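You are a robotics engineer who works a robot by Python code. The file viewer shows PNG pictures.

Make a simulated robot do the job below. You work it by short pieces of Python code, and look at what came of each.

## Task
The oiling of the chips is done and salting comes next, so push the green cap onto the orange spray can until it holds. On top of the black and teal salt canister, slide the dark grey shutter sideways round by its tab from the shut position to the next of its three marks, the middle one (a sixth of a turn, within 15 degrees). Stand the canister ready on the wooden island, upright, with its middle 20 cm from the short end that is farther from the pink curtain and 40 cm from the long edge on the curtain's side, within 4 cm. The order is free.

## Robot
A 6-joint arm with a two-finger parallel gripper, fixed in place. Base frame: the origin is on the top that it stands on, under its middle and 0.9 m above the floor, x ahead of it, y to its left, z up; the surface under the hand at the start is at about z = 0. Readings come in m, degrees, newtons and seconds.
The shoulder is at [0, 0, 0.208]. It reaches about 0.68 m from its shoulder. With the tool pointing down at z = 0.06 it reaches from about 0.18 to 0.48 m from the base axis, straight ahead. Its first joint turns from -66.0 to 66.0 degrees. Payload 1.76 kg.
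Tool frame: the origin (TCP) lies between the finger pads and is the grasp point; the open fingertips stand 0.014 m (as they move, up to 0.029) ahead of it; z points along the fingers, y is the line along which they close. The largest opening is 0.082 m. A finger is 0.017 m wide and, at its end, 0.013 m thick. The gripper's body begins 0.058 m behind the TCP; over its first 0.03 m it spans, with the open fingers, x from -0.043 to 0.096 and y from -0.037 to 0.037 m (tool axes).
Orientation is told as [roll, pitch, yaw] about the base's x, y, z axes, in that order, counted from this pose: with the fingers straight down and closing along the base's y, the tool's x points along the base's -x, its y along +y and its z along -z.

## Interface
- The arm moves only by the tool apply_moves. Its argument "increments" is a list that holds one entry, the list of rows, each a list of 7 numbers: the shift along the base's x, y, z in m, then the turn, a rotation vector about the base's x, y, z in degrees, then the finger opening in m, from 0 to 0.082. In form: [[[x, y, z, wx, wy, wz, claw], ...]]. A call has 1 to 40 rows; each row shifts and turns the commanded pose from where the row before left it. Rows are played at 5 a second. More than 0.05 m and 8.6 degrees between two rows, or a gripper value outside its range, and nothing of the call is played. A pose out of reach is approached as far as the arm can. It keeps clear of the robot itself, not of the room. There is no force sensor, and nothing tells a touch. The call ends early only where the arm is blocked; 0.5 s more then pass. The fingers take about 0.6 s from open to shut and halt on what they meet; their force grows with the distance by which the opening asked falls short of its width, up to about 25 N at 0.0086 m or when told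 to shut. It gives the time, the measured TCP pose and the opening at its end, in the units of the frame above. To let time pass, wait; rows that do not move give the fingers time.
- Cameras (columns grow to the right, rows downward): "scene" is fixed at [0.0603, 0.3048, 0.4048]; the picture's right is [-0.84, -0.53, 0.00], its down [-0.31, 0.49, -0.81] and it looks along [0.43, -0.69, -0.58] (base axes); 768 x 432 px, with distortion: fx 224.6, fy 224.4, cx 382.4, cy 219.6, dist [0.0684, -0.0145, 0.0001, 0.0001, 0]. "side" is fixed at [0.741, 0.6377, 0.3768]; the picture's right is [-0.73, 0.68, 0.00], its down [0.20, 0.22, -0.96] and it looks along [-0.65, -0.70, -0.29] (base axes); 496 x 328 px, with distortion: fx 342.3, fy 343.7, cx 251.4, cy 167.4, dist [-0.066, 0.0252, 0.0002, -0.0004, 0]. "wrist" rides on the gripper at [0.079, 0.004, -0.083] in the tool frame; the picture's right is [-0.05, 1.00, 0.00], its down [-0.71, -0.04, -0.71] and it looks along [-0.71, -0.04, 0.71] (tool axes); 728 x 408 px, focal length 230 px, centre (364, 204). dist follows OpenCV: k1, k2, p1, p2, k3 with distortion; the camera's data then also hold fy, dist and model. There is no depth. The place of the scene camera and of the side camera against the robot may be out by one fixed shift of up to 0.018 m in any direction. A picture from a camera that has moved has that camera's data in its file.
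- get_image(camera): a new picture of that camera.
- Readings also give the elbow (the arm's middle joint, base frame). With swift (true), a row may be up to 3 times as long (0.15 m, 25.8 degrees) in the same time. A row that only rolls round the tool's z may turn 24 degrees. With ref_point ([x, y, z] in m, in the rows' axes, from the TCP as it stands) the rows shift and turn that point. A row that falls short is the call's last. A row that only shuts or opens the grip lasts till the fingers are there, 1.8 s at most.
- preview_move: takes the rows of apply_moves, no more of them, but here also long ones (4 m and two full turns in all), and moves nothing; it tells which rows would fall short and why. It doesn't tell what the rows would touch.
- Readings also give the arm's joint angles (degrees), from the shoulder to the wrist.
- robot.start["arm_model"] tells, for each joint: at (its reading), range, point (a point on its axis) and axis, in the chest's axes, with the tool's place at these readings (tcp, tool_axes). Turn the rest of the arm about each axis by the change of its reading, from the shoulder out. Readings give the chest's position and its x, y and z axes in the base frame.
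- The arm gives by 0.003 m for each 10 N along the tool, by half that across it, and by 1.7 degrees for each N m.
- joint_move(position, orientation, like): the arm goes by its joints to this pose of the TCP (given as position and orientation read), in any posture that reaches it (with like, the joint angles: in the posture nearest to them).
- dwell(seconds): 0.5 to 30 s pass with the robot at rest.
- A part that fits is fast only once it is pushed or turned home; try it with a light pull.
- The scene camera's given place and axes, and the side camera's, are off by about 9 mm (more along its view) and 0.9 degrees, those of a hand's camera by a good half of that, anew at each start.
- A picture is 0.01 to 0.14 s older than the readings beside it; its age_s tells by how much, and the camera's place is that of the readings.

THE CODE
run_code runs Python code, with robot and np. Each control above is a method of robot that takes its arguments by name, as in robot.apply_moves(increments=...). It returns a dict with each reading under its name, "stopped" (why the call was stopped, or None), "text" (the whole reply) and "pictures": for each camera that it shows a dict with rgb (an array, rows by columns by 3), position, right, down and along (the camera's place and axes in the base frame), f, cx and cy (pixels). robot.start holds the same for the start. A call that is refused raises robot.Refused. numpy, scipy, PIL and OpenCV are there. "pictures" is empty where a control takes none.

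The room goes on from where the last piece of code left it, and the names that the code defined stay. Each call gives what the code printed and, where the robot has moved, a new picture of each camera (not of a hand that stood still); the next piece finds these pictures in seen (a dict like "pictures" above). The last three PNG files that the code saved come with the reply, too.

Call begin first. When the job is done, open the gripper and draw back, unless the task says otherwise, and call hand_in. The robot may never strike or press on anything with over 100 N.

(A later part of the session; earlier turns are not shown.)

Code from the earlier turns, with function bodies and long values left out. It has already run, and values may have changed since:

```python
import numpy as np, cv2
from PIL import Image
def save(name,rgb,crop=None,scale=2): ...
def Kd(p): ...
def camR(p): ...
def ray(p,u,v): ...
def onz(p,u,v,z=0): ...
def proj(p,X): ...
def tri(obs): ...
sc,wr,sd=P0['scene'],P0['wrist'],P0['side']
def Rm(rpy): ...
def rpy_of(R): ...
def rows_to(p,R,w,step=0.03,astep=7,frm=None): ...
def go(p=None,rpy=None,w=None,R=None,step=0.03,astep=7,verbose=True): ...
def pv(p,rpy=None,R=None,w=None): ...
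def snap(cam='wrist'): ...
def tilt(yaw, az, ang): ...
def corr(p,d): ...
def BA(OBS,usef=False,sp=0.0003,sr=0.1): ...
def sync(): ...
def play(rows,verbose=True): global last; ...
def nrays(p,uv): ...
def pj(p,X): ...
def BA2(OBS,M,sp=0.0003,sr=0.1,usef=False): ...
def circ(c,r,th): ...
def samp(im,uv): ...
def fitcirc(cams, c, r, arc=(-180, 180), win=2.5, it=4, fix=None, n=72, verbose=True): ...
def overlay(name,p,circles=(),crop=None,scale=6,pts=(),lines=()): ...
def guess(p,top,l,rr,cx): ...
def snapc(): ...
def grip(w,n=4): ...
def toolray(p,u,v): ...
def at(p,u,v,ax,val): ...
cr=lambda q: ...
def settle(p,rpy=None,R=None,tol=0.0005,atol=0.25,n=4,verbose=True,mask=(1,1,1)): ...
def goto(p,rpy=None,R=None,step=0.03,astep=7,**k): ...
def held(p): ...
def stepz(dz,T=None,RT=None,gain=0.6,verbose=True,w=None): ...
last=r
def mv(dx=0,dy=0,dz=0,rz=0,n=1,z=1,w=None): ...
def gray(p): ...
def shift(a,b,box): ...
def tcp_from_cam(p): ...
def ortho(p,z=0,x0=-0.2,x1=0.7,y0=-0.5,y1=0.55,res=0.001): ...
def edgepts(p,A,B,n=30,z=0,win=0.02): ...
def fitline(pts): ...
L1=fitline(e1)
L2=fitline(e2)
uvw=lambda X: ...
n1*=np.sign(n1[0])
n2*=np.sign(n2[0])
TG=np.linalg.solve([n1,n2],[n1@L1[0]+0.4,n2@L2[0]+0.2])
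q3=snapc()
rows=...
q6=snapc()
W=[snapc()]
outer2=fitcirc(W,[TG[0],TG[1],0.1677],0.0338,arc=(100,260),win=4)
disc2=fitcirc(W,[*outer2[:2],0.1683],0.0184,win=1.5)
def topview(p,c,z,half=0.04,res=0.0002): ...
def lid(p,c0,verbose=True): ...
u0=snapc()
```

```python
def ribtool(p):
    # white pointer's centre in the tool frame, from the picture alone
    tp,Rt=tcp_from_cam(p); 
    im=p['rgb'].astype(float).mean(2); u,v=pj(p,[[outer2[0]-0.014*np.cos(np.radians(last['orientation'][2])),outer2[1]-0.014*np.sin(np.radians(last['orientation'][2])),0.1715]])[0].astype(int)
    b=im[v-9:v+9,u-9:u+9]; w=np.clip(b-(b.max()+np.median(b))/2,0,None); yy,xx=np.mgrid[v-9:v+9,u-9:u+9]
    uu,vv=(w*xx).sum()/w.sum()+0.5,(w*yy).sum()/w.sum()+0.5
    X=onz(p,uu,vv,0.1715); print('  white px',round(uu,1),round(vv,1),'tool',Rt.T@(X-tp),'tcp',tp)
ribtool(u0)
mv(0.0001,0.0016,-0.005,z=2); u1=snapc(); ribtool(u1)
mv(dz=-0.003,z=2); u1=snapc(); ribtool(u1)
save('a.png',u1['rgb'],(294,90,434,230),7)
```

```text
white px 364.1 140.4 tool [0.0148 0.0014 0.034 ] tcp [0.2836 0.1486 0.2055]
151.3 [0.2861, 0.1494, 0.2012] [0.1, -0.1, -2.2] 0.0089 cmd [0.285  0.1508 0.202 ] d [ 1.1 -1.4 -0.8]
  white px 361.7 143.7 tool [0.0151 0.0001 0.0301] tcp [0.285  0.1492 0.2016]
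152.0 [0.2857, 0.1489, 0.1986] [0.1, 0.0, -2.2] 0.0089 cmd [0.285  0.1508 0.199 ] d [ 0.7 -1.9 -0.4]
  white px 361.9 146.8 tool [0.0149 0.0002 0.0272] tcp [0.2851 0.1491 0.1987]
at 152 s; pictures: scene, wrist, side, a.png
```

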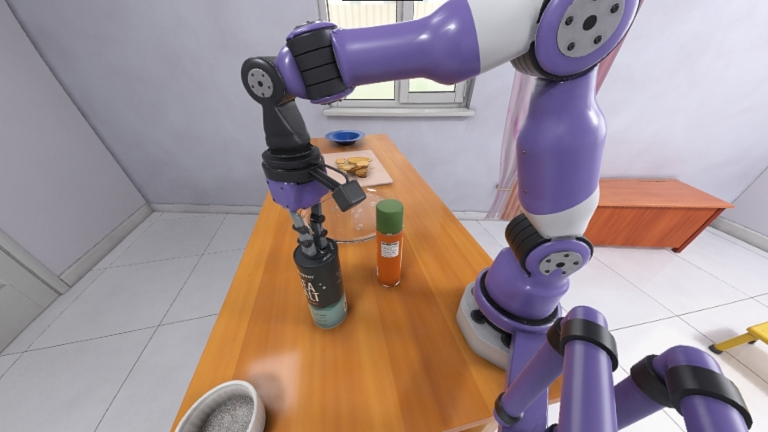

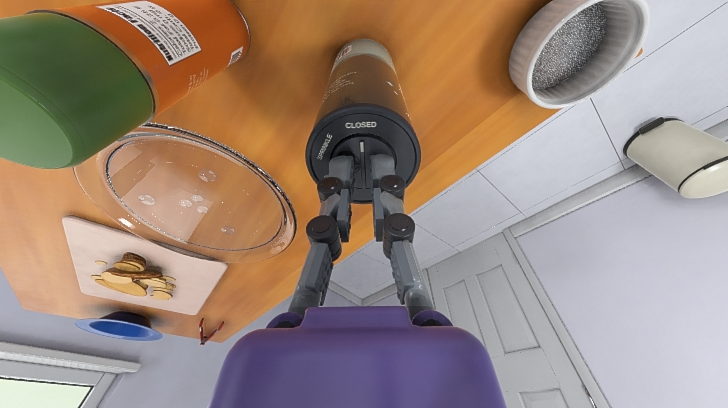

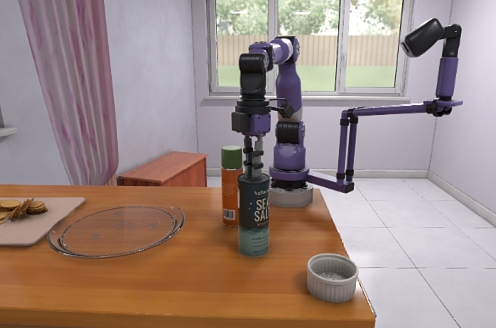

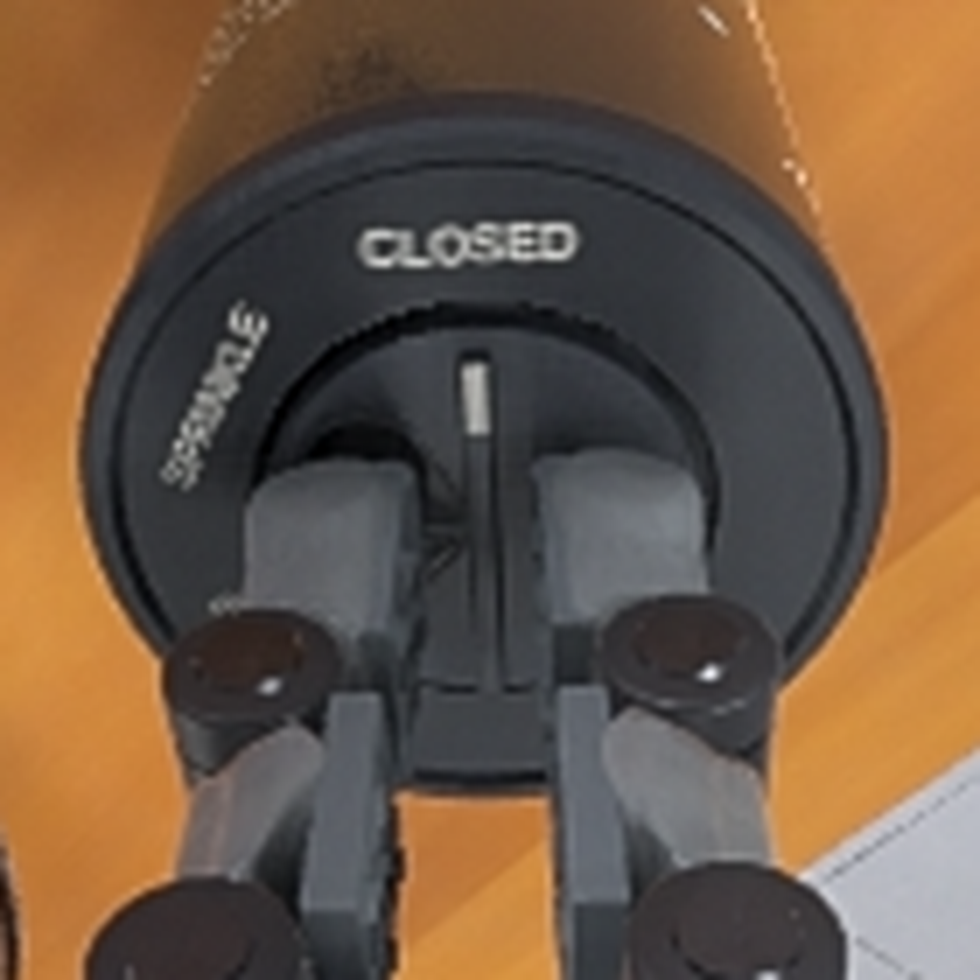

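```python
mv(-0.0005,0.0002,-0.001,z=2); ribtool(snapc())
for i in range(4):
    mv(dz=-0.001,z=2); u2=snapc(); ribtool(u2)
save('a.png',u2['rgb'],(294,90,434,230),7)
```

```text
152.7 [0.2848, 0.1502, 0.1981] [0.1, -0.1, -2.2] 0.0089 cmd [0.2845 0.151  0.198 ] d [ 0.3 -0.8  0.1]
  white px 360.4 148.9 tool [ 0.0142 -0.0006  0.0263] tcp [0.2849 0.1489 0.1978]
153.4 [0.2845, 0.15, 0.1982] [0.3, -0.1, -2.3] 0.0089 cmd [0.2845 0.151  0.197 ] d [ 0.  -1.   1.2]
  white px 360.5 149.3 tool [ 0.0143 -0.0006  0.0257] tcp [0.2849 0.149  0.1973]
154.1 [0.2846, 0.1504, 0.1981] [0.3, 0.0, -2.3] 0.0089 cmd [0.2845 0.151  0.196 ] d [ 0.1 -0.6  2.1]
  white px 360.6 148.9 tool [ 0.0146 -0.0005  0.0256] tcp [0.285  0.1494 0.1971]
154.8 [0.2853, 0.1493, 0.1969] [0.2, 0.0, -2.3] 0.0087 cmd [0.2845 0.151  0.195 ] d [ 0.8 -1.7  1.9]
  white px 360.6 149.1 tool [ 0.0144 -0.0005  0.0257] tcp [0.285  0.1494 0.1972]
155.5 [0.2853, 0.1494, 0.1969] [0.2, 0.0, -2.3] 0.0087 cmd [0.2845 0.151  0.194 ] d [ 0.8 -1.6  2.9]
  white px 360.5 149.3 tool [ 0.0144 -0.0005  0.0256] tcp [0.285  0.1495 0.1971]
at 156 s; pictures: scene, wrist, side, a.png
```

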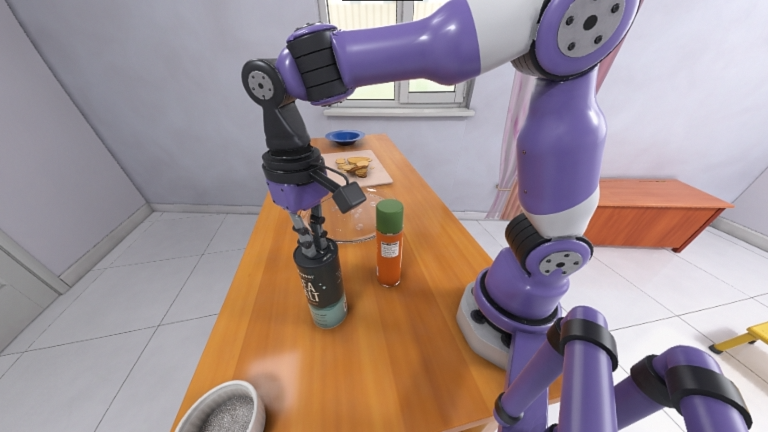

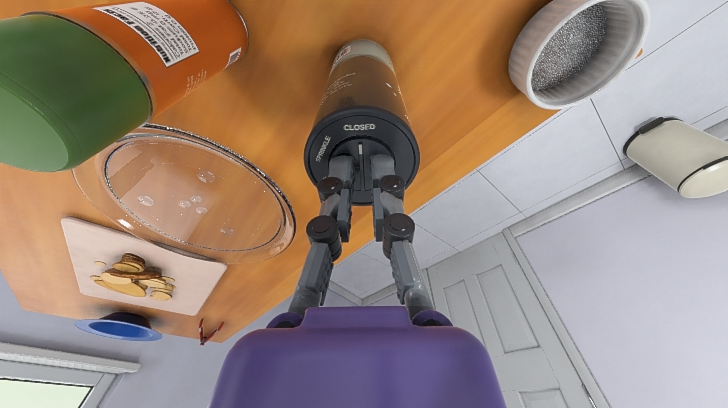

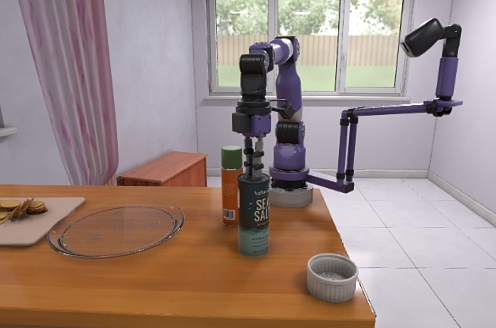

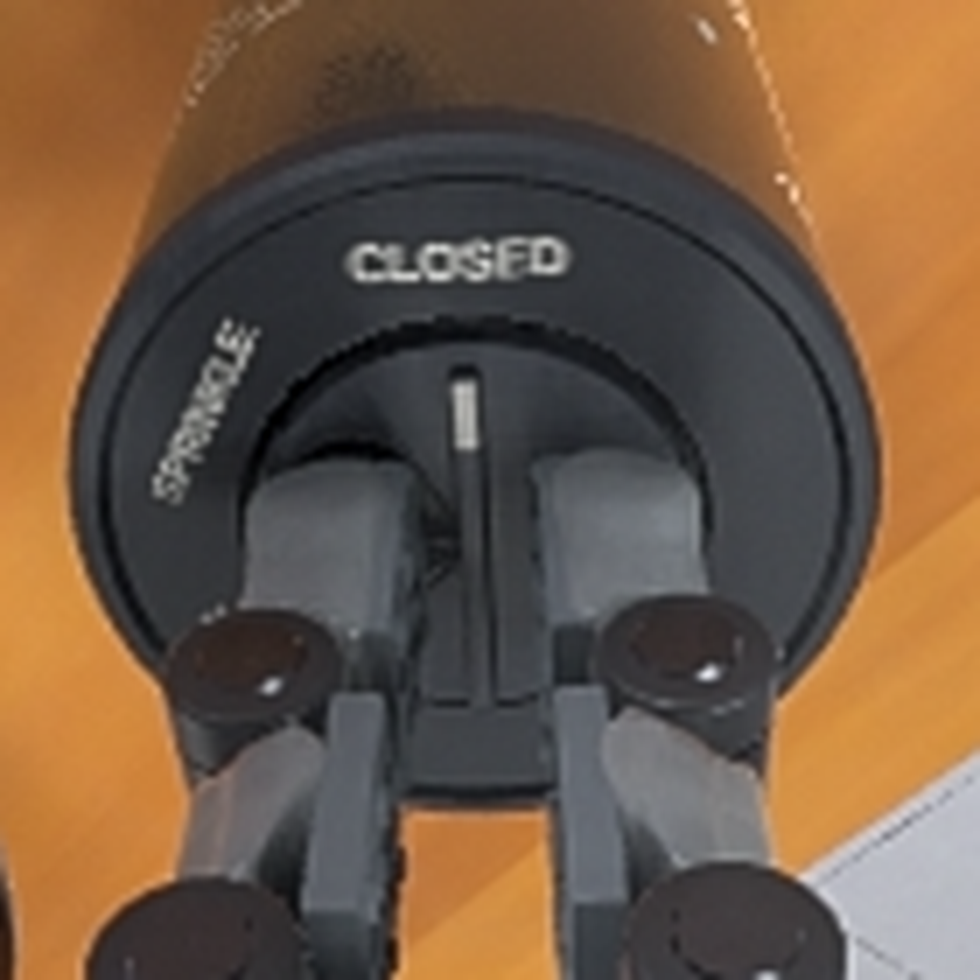

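```python
mv(dz=0.0018,z=1)
mv(w=0.0,z=4); u3=snapc(); us0=snap('scene'); ud0=snap('side')
mv(rz=15,n=5,z=2); u4=snapc(); us1=snap('scene'); ud1=snap('side')
print('body shift scene',shift(us0,us1,(303,275,325,305)),'side',shift(ud0,ud1,(252,195,270,220)))
save('a.png',np.hstack([u3['rgb'][90:230,294:434],u4['rgb'][90:230,294:434]]),scale=5)
save('b.png',np.hstack([us0['rgb'][215:335,285:355],us1['rgb'][215:335,285:355]]),scale=7)
```

```text
156.0 [0.2853, 0.1494, 0.1969] [0.1, -0.1, -2.3] 0.0087 cmd [0.2845 0.151  0.1958] d [ 0.8 -1.6  1.1]
157.8 [0.2854, 0.1494, 0.197] [0.2, -0.1, -2.3] 0.0024 cmd [0.2845 0.151  0.1958] d [ 0.9 -1.6  1.2]
159.3 [0.2853, 0.1494, 0.197] [0.0, -0.1, 12.5] 0.0024 cmd [0.2845 0.151  0.1958] d [ 0.8 -1.6  1.2]
body shift scene (np.float64(0.0), np.float64(0.0)) side (np.float64(0.0), np.float64(0.0))
at 159 s; pictures: scene, wrist, side, a.png, b.png
```

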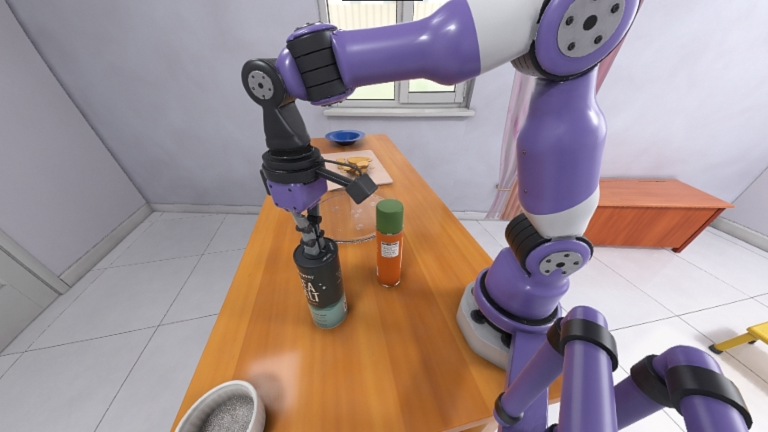

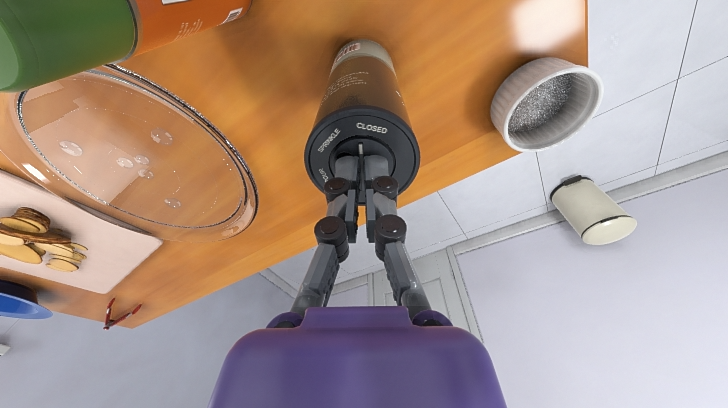

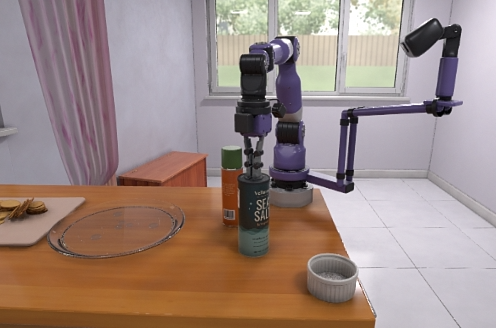

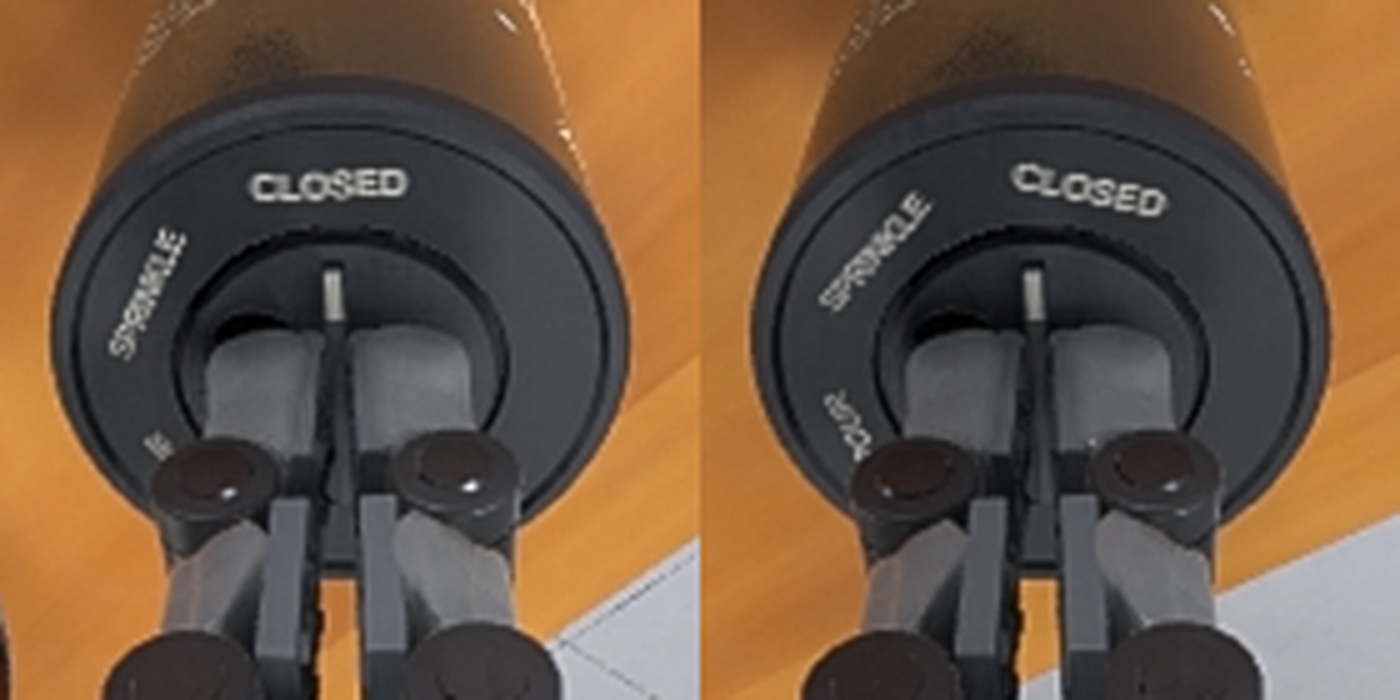

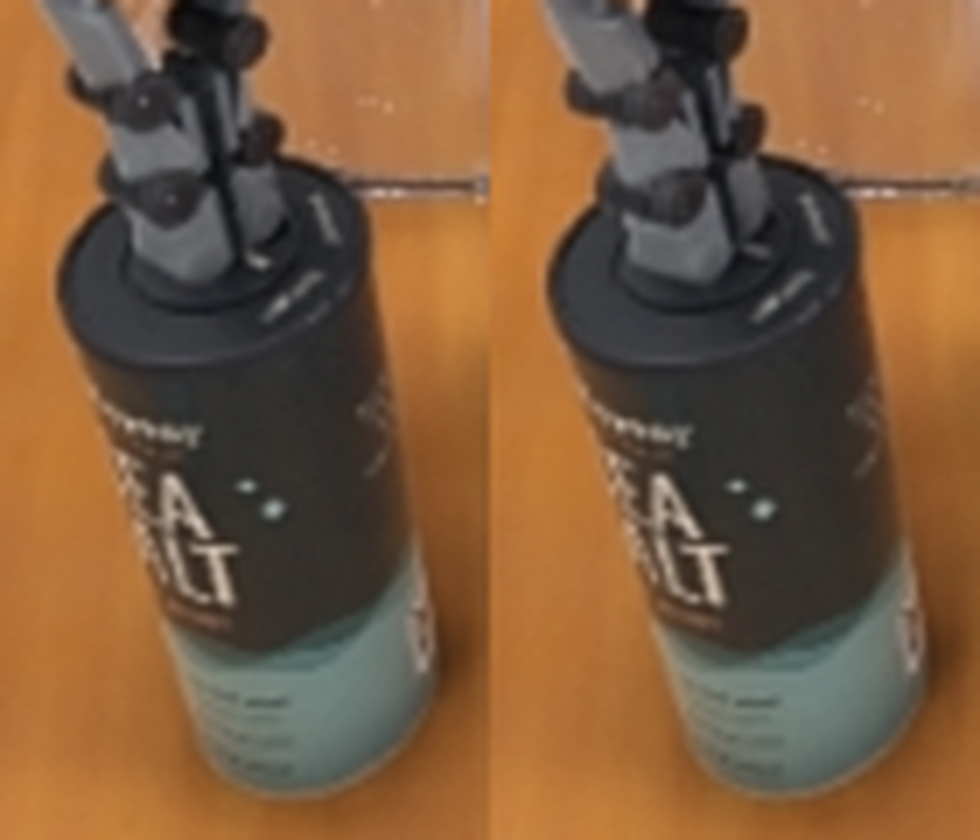

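```python
mv(rz=45,n=12,z=3); u5=snapc(); us2=snap('scene'); ud2=snap('side')
print('body shift scene',shift(us0,us2,(303,275,325,305)),'side',shift(ud0,ud2,(252,195,270,220)))
save('a.png',u5['rgb'],(294,90,434,230),7)
```

```text
162.4 [0.2852, 0.1496, 0.1971] [-0.2, 0.0, 57.2] 0.0024 cmd [0.2845 0.151  0.1958] d [ 0.7 -1.4  1.3]
body shift scene (np.float64(0.0), np.float64(0.0)) side (np.float64(0.0), np.float64(0.0))
at 162 s; pictures: scene, wrist, side, a.png
```

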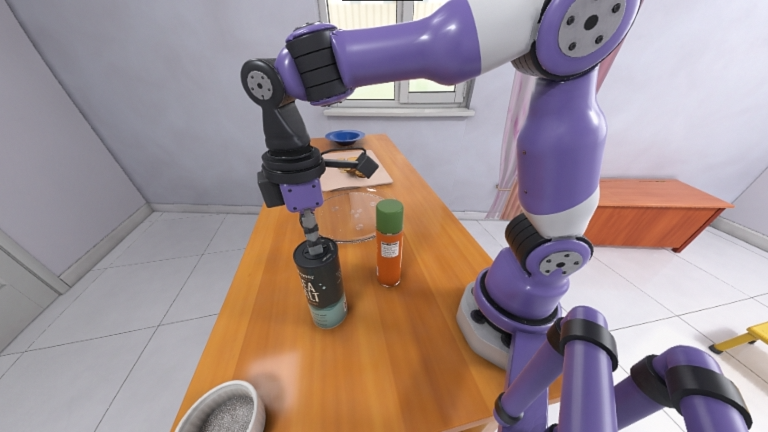

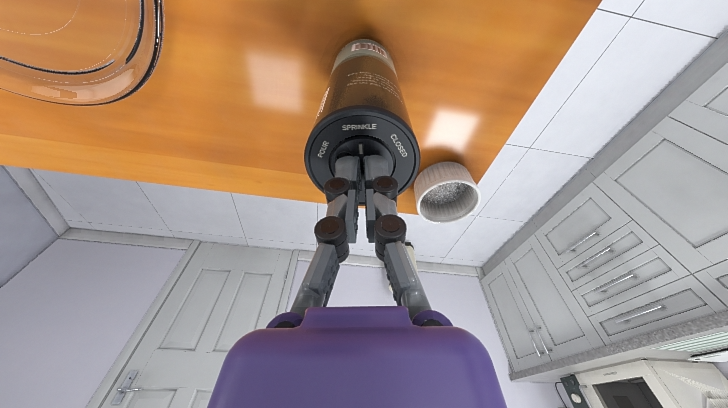

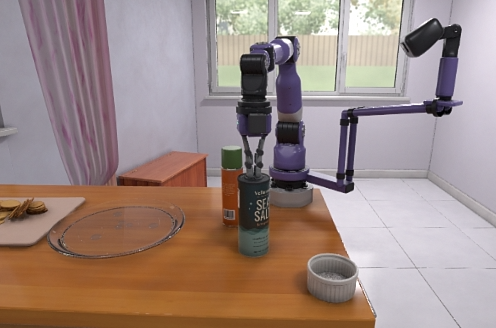

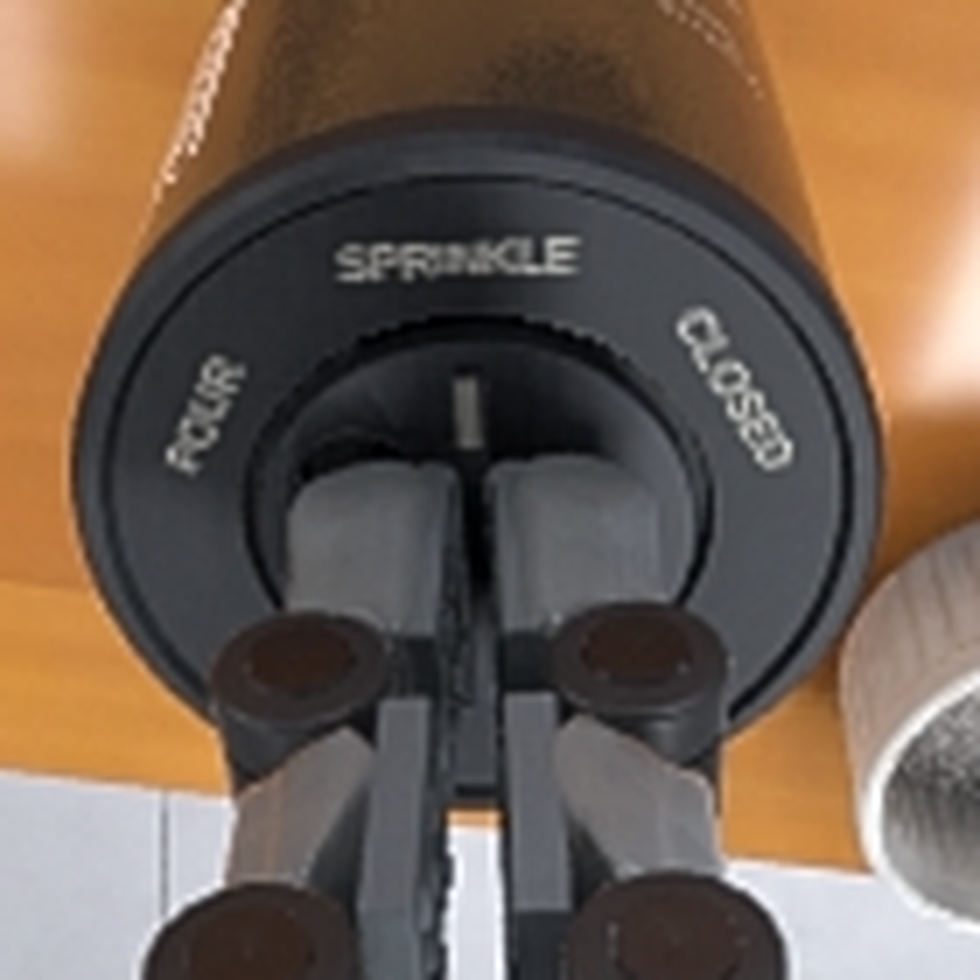

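```python
mv(dz=0.0022,z=1)
mv(w=0.010,z=3)
mv(dz=0.018,n=3,z=1)
mv(w=0.082,z=4)
F1=[snapc()]
go([0.2845,0.15,0.216],[0,0,0]); mv(z=2); F1.append(snapc())
for p in F1:
    o,a,m=lid(p,outer2); print('  from short end',round(float(n2@(o[:2]-L2[0])),4),'from curtain edge',round(float(n1@(o[:2]-L1[0])),4))
save('a.png',np.hstack([topview(p,outer2,0.169) for p in F1]),scale=1.6)
go([0.26,0.10,0.33],[0,0,10]); mv(z=2); robot.dwell(seconds=2)
e1_=snap('scene'); e2_=snap('side'); e3_=snapc()
save('b.png',np.vstack([sc['rgb'][110:432,160:520],e1_['rgb'][110:432,160:520]]),scale=1.8)
save('c.png',np.vstack([sd['rgb'][120:328,0:400],e2_['rgb'][120:328,0:400]]),scale=2.5)
for nm,box in [('ramekin',(190,378,268,418)),('board',(316,148,395,190)),('plate',(298,195,345,240)),('can',(380,240,401,260)),('bowl',(324,128,366,148)),('tongs',(294,135,314,157))]: print(nm,shift(sc,e1_,box))
```

```text
162.9 [0.2853, 0.1495, 0.197] [-0.1, 0.0, 57.2] 0.0024 cmd [0.2845 0.151  0.198 ] d [ 0.8 -1.5 -1. ]
164.3 [0.2852, 0.1495, 0.1971] [-0.1, -0.1, 57.6] 0.01 cmd [0.2845 0.151  0.198 ] d [ 0.7 -1.5 -0.9]
165.3 [0.2853, 0.1491, 0.2167] [-0.1, -0.1, 57.6] 0.01 cmd [0.2845 0.151  0.216 ] d [ 0.8 -1.9  0.7]
167.4 [0.2853, 0.1491, 0.2166] [-0.1, -0.1, 57.6] 0.0817 cmd [0.2845 0.151  0.216 ] d [ 0.8 -1.9  0.6]
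t 169.6 pos [0.2846, 0.1478, 0.2151] ori [0.1, -0.2, 0.0] w 0.0817 err [ 0.0001 -0.0022 -0.0009] J [-27.4, 11.6, 0.0, 88.4, -0.3, 80.0, 27.9]
170.2 [0.2846, 0.1477, 0.2151] [0.1, -0.1, 0.1] 0.0817 cmd [0.2845 0.15   0.216 ] d [ 0.1 -2.3 -0.9]
centre [0.2841 0.1475] pointer 245.6 r 0.0116 marks [np.float64(177.1), np.float64(237.5), np.float64(298.5)]
  from short end 0.202 from curtain edge 0.3984
centre [0.286  0.1506] pointer 237.0 r 0.0145 marks [np.float64(177.8), np.float64(236.8), np.float64(297.2)]
  from short end 0.2012 from curtain edge 0.4019
t 171.7 pos [0.2593, 0.0982, 0.3273] ori [0.1, 0.1, 10.2] w 0.0817 err [-0.0007 -0.0018 -0.0027] J [-20.7, 4.3, 0.0, 71.2, 0.3, 104.6, 10.3]
172.5 [0.2595, 0.0977, 0.3273] [0.0, 0.2, 10.1] 0.0817 cmd [0.26 0.1  0.33] d [-0.5 -2.3 -2.7]
ramekin (np.float64(0.0), np.float64(0.0))
board (np.float64(0.2), np.float64(0.0))
plate (np.float64(0.0), np.float64(0.0))
can (np.float64(-0.2), np.float64(0.0))
bowl (np.float64(0.2), np.float64(0.0))
tongs (np.float64(12.0), np.float64(-3.2))
at 175 s; pictures: scene, wrist, side, a.png, b.png, c.png
```

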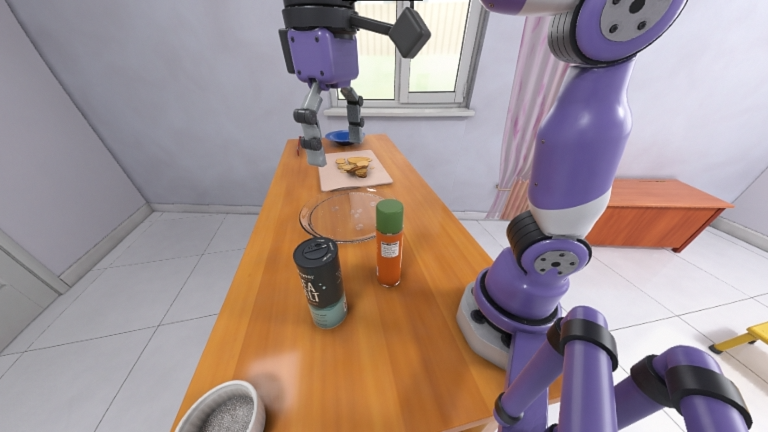

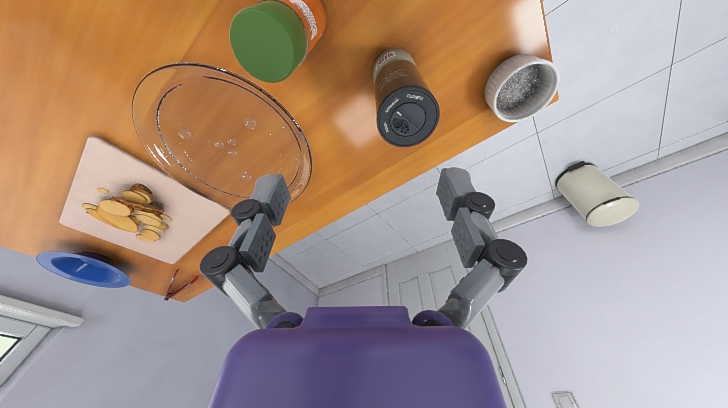

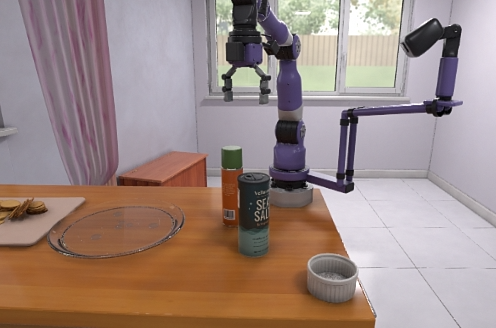

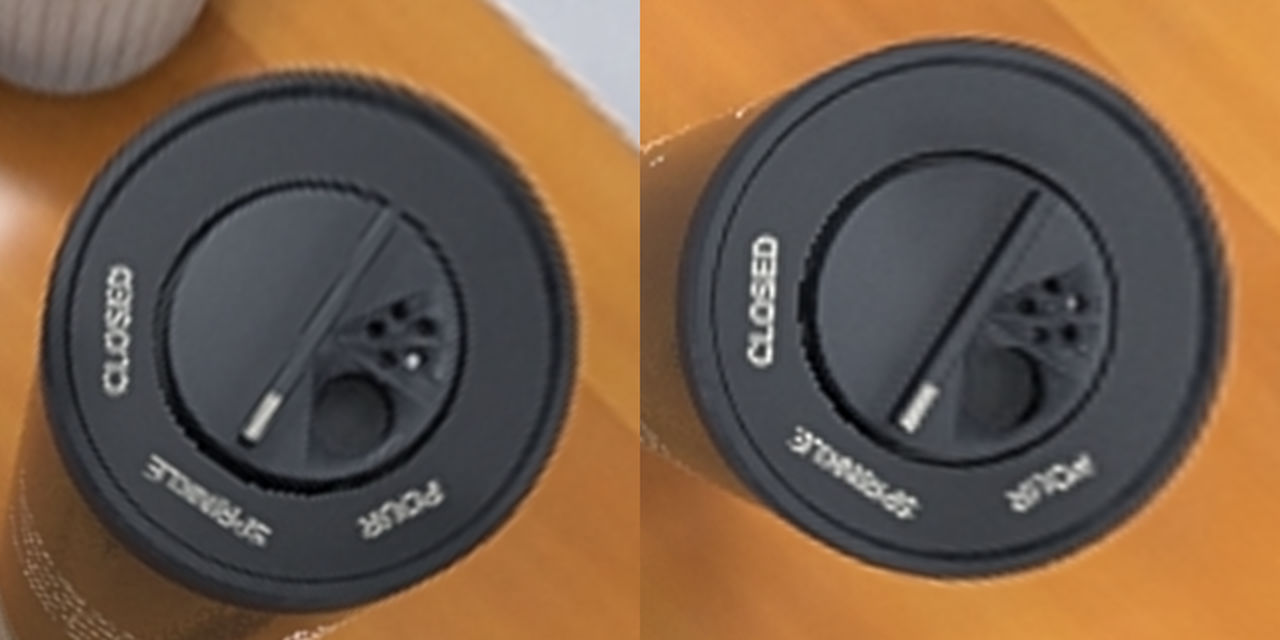

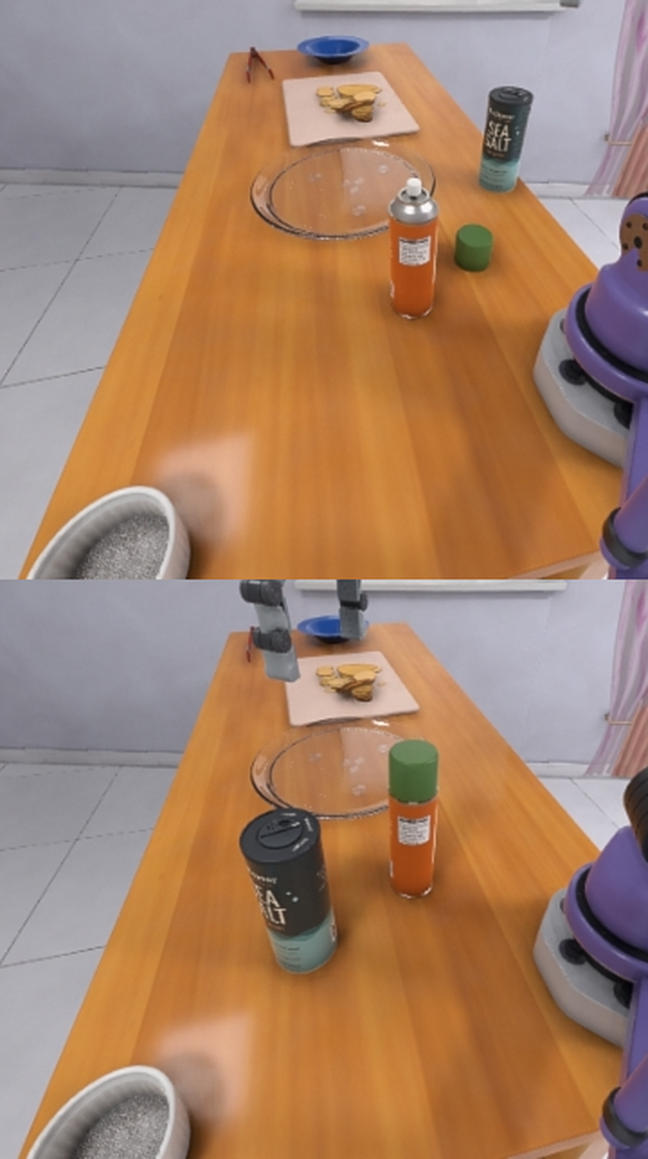

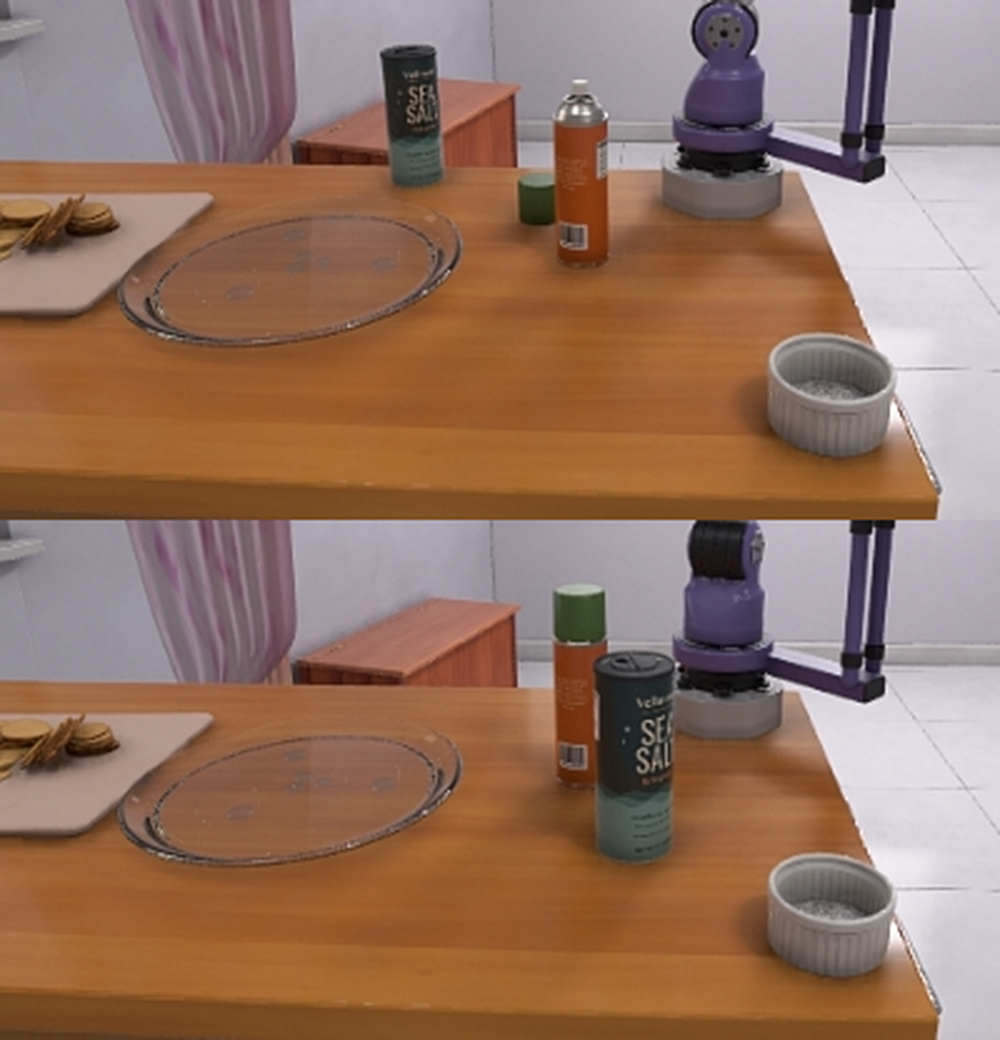

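```python
go([0.25,-0.05,0.343],[0,0,0]); go([0.16,-0.19,0.343],[0,0,0]); mv(z=2)
e1_=snap('scene')
print('tongs',shift(sc,e1_,(294,135,314,157)))
save('a.png',e1_['rgb'],(260,110,480,340),4)
```

```text
t 176.2 pos [0.2498, -0.0511, 0.3408] ori [0.2, -0.2, 0.0] w 0.0817 err [-0.0002 -0.0011 -0.0022] J [11.5, -0.5, 0.0, 73.5, 0.9, 106.9, -12.3]
t 177.8 pos [0.1594, -0.1939, 0.3404] ori [0.2, -0.3, 0.1] w 0.0817 err [-0.0006 -0.0039 -0.0026] J [50.6, -1.2, 0.0, 74.2, 1.2, 107.0, -51.7]
178.4 [0.1594, -0.1939, 0.3404] [0.1, -0.2, 0.0] 0.0817 cmd [ 0.16  -0.19   0.343] d [-0.6 -3.9 -2.6]
tongs (np.float64(0.0), np.float64(0.0))
at 178 s; pictures: scene, wrist, side, a.png
```

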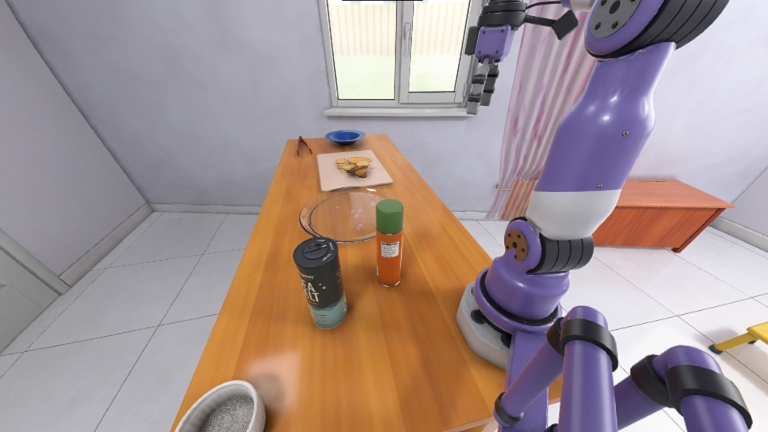

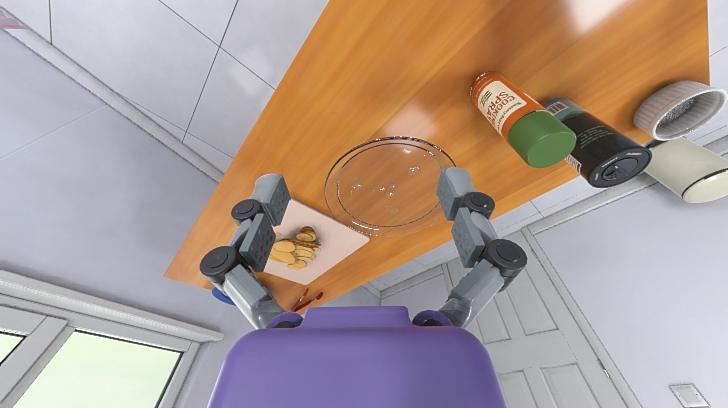

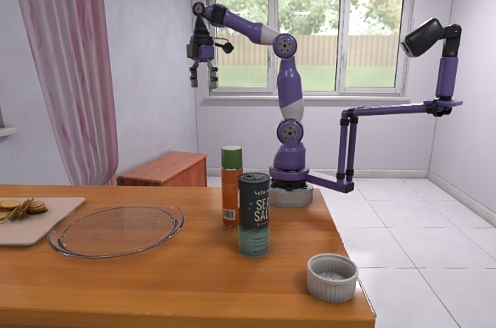

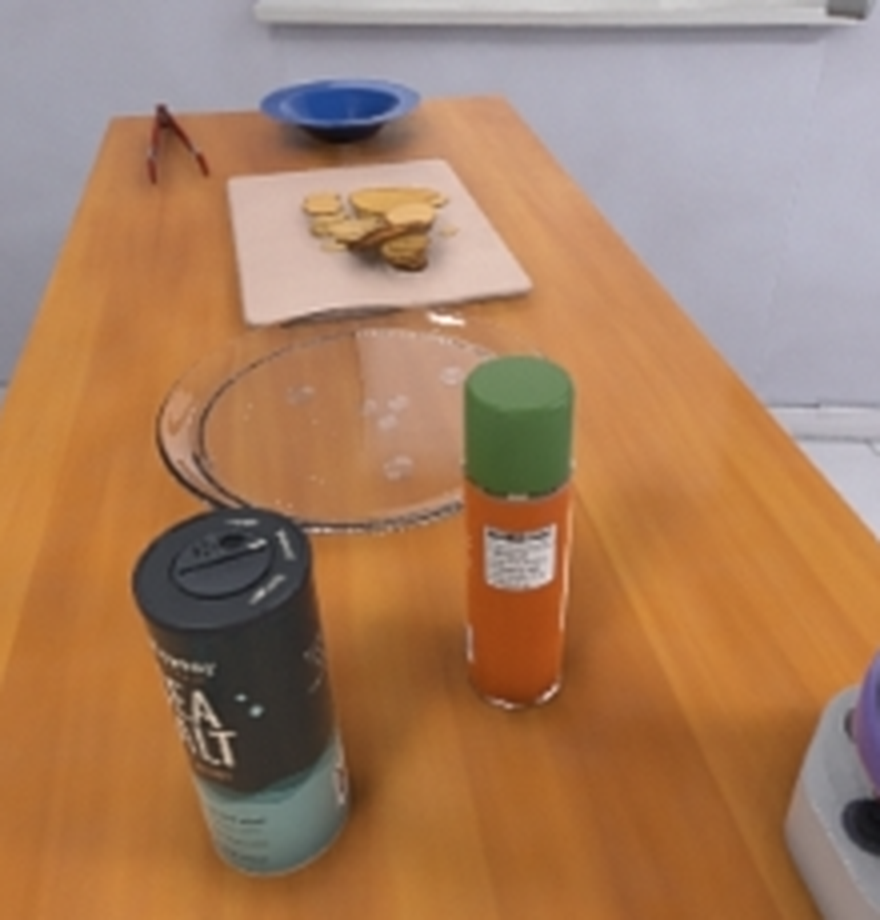

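Request:
hand_in()

```text
Handed in.
```

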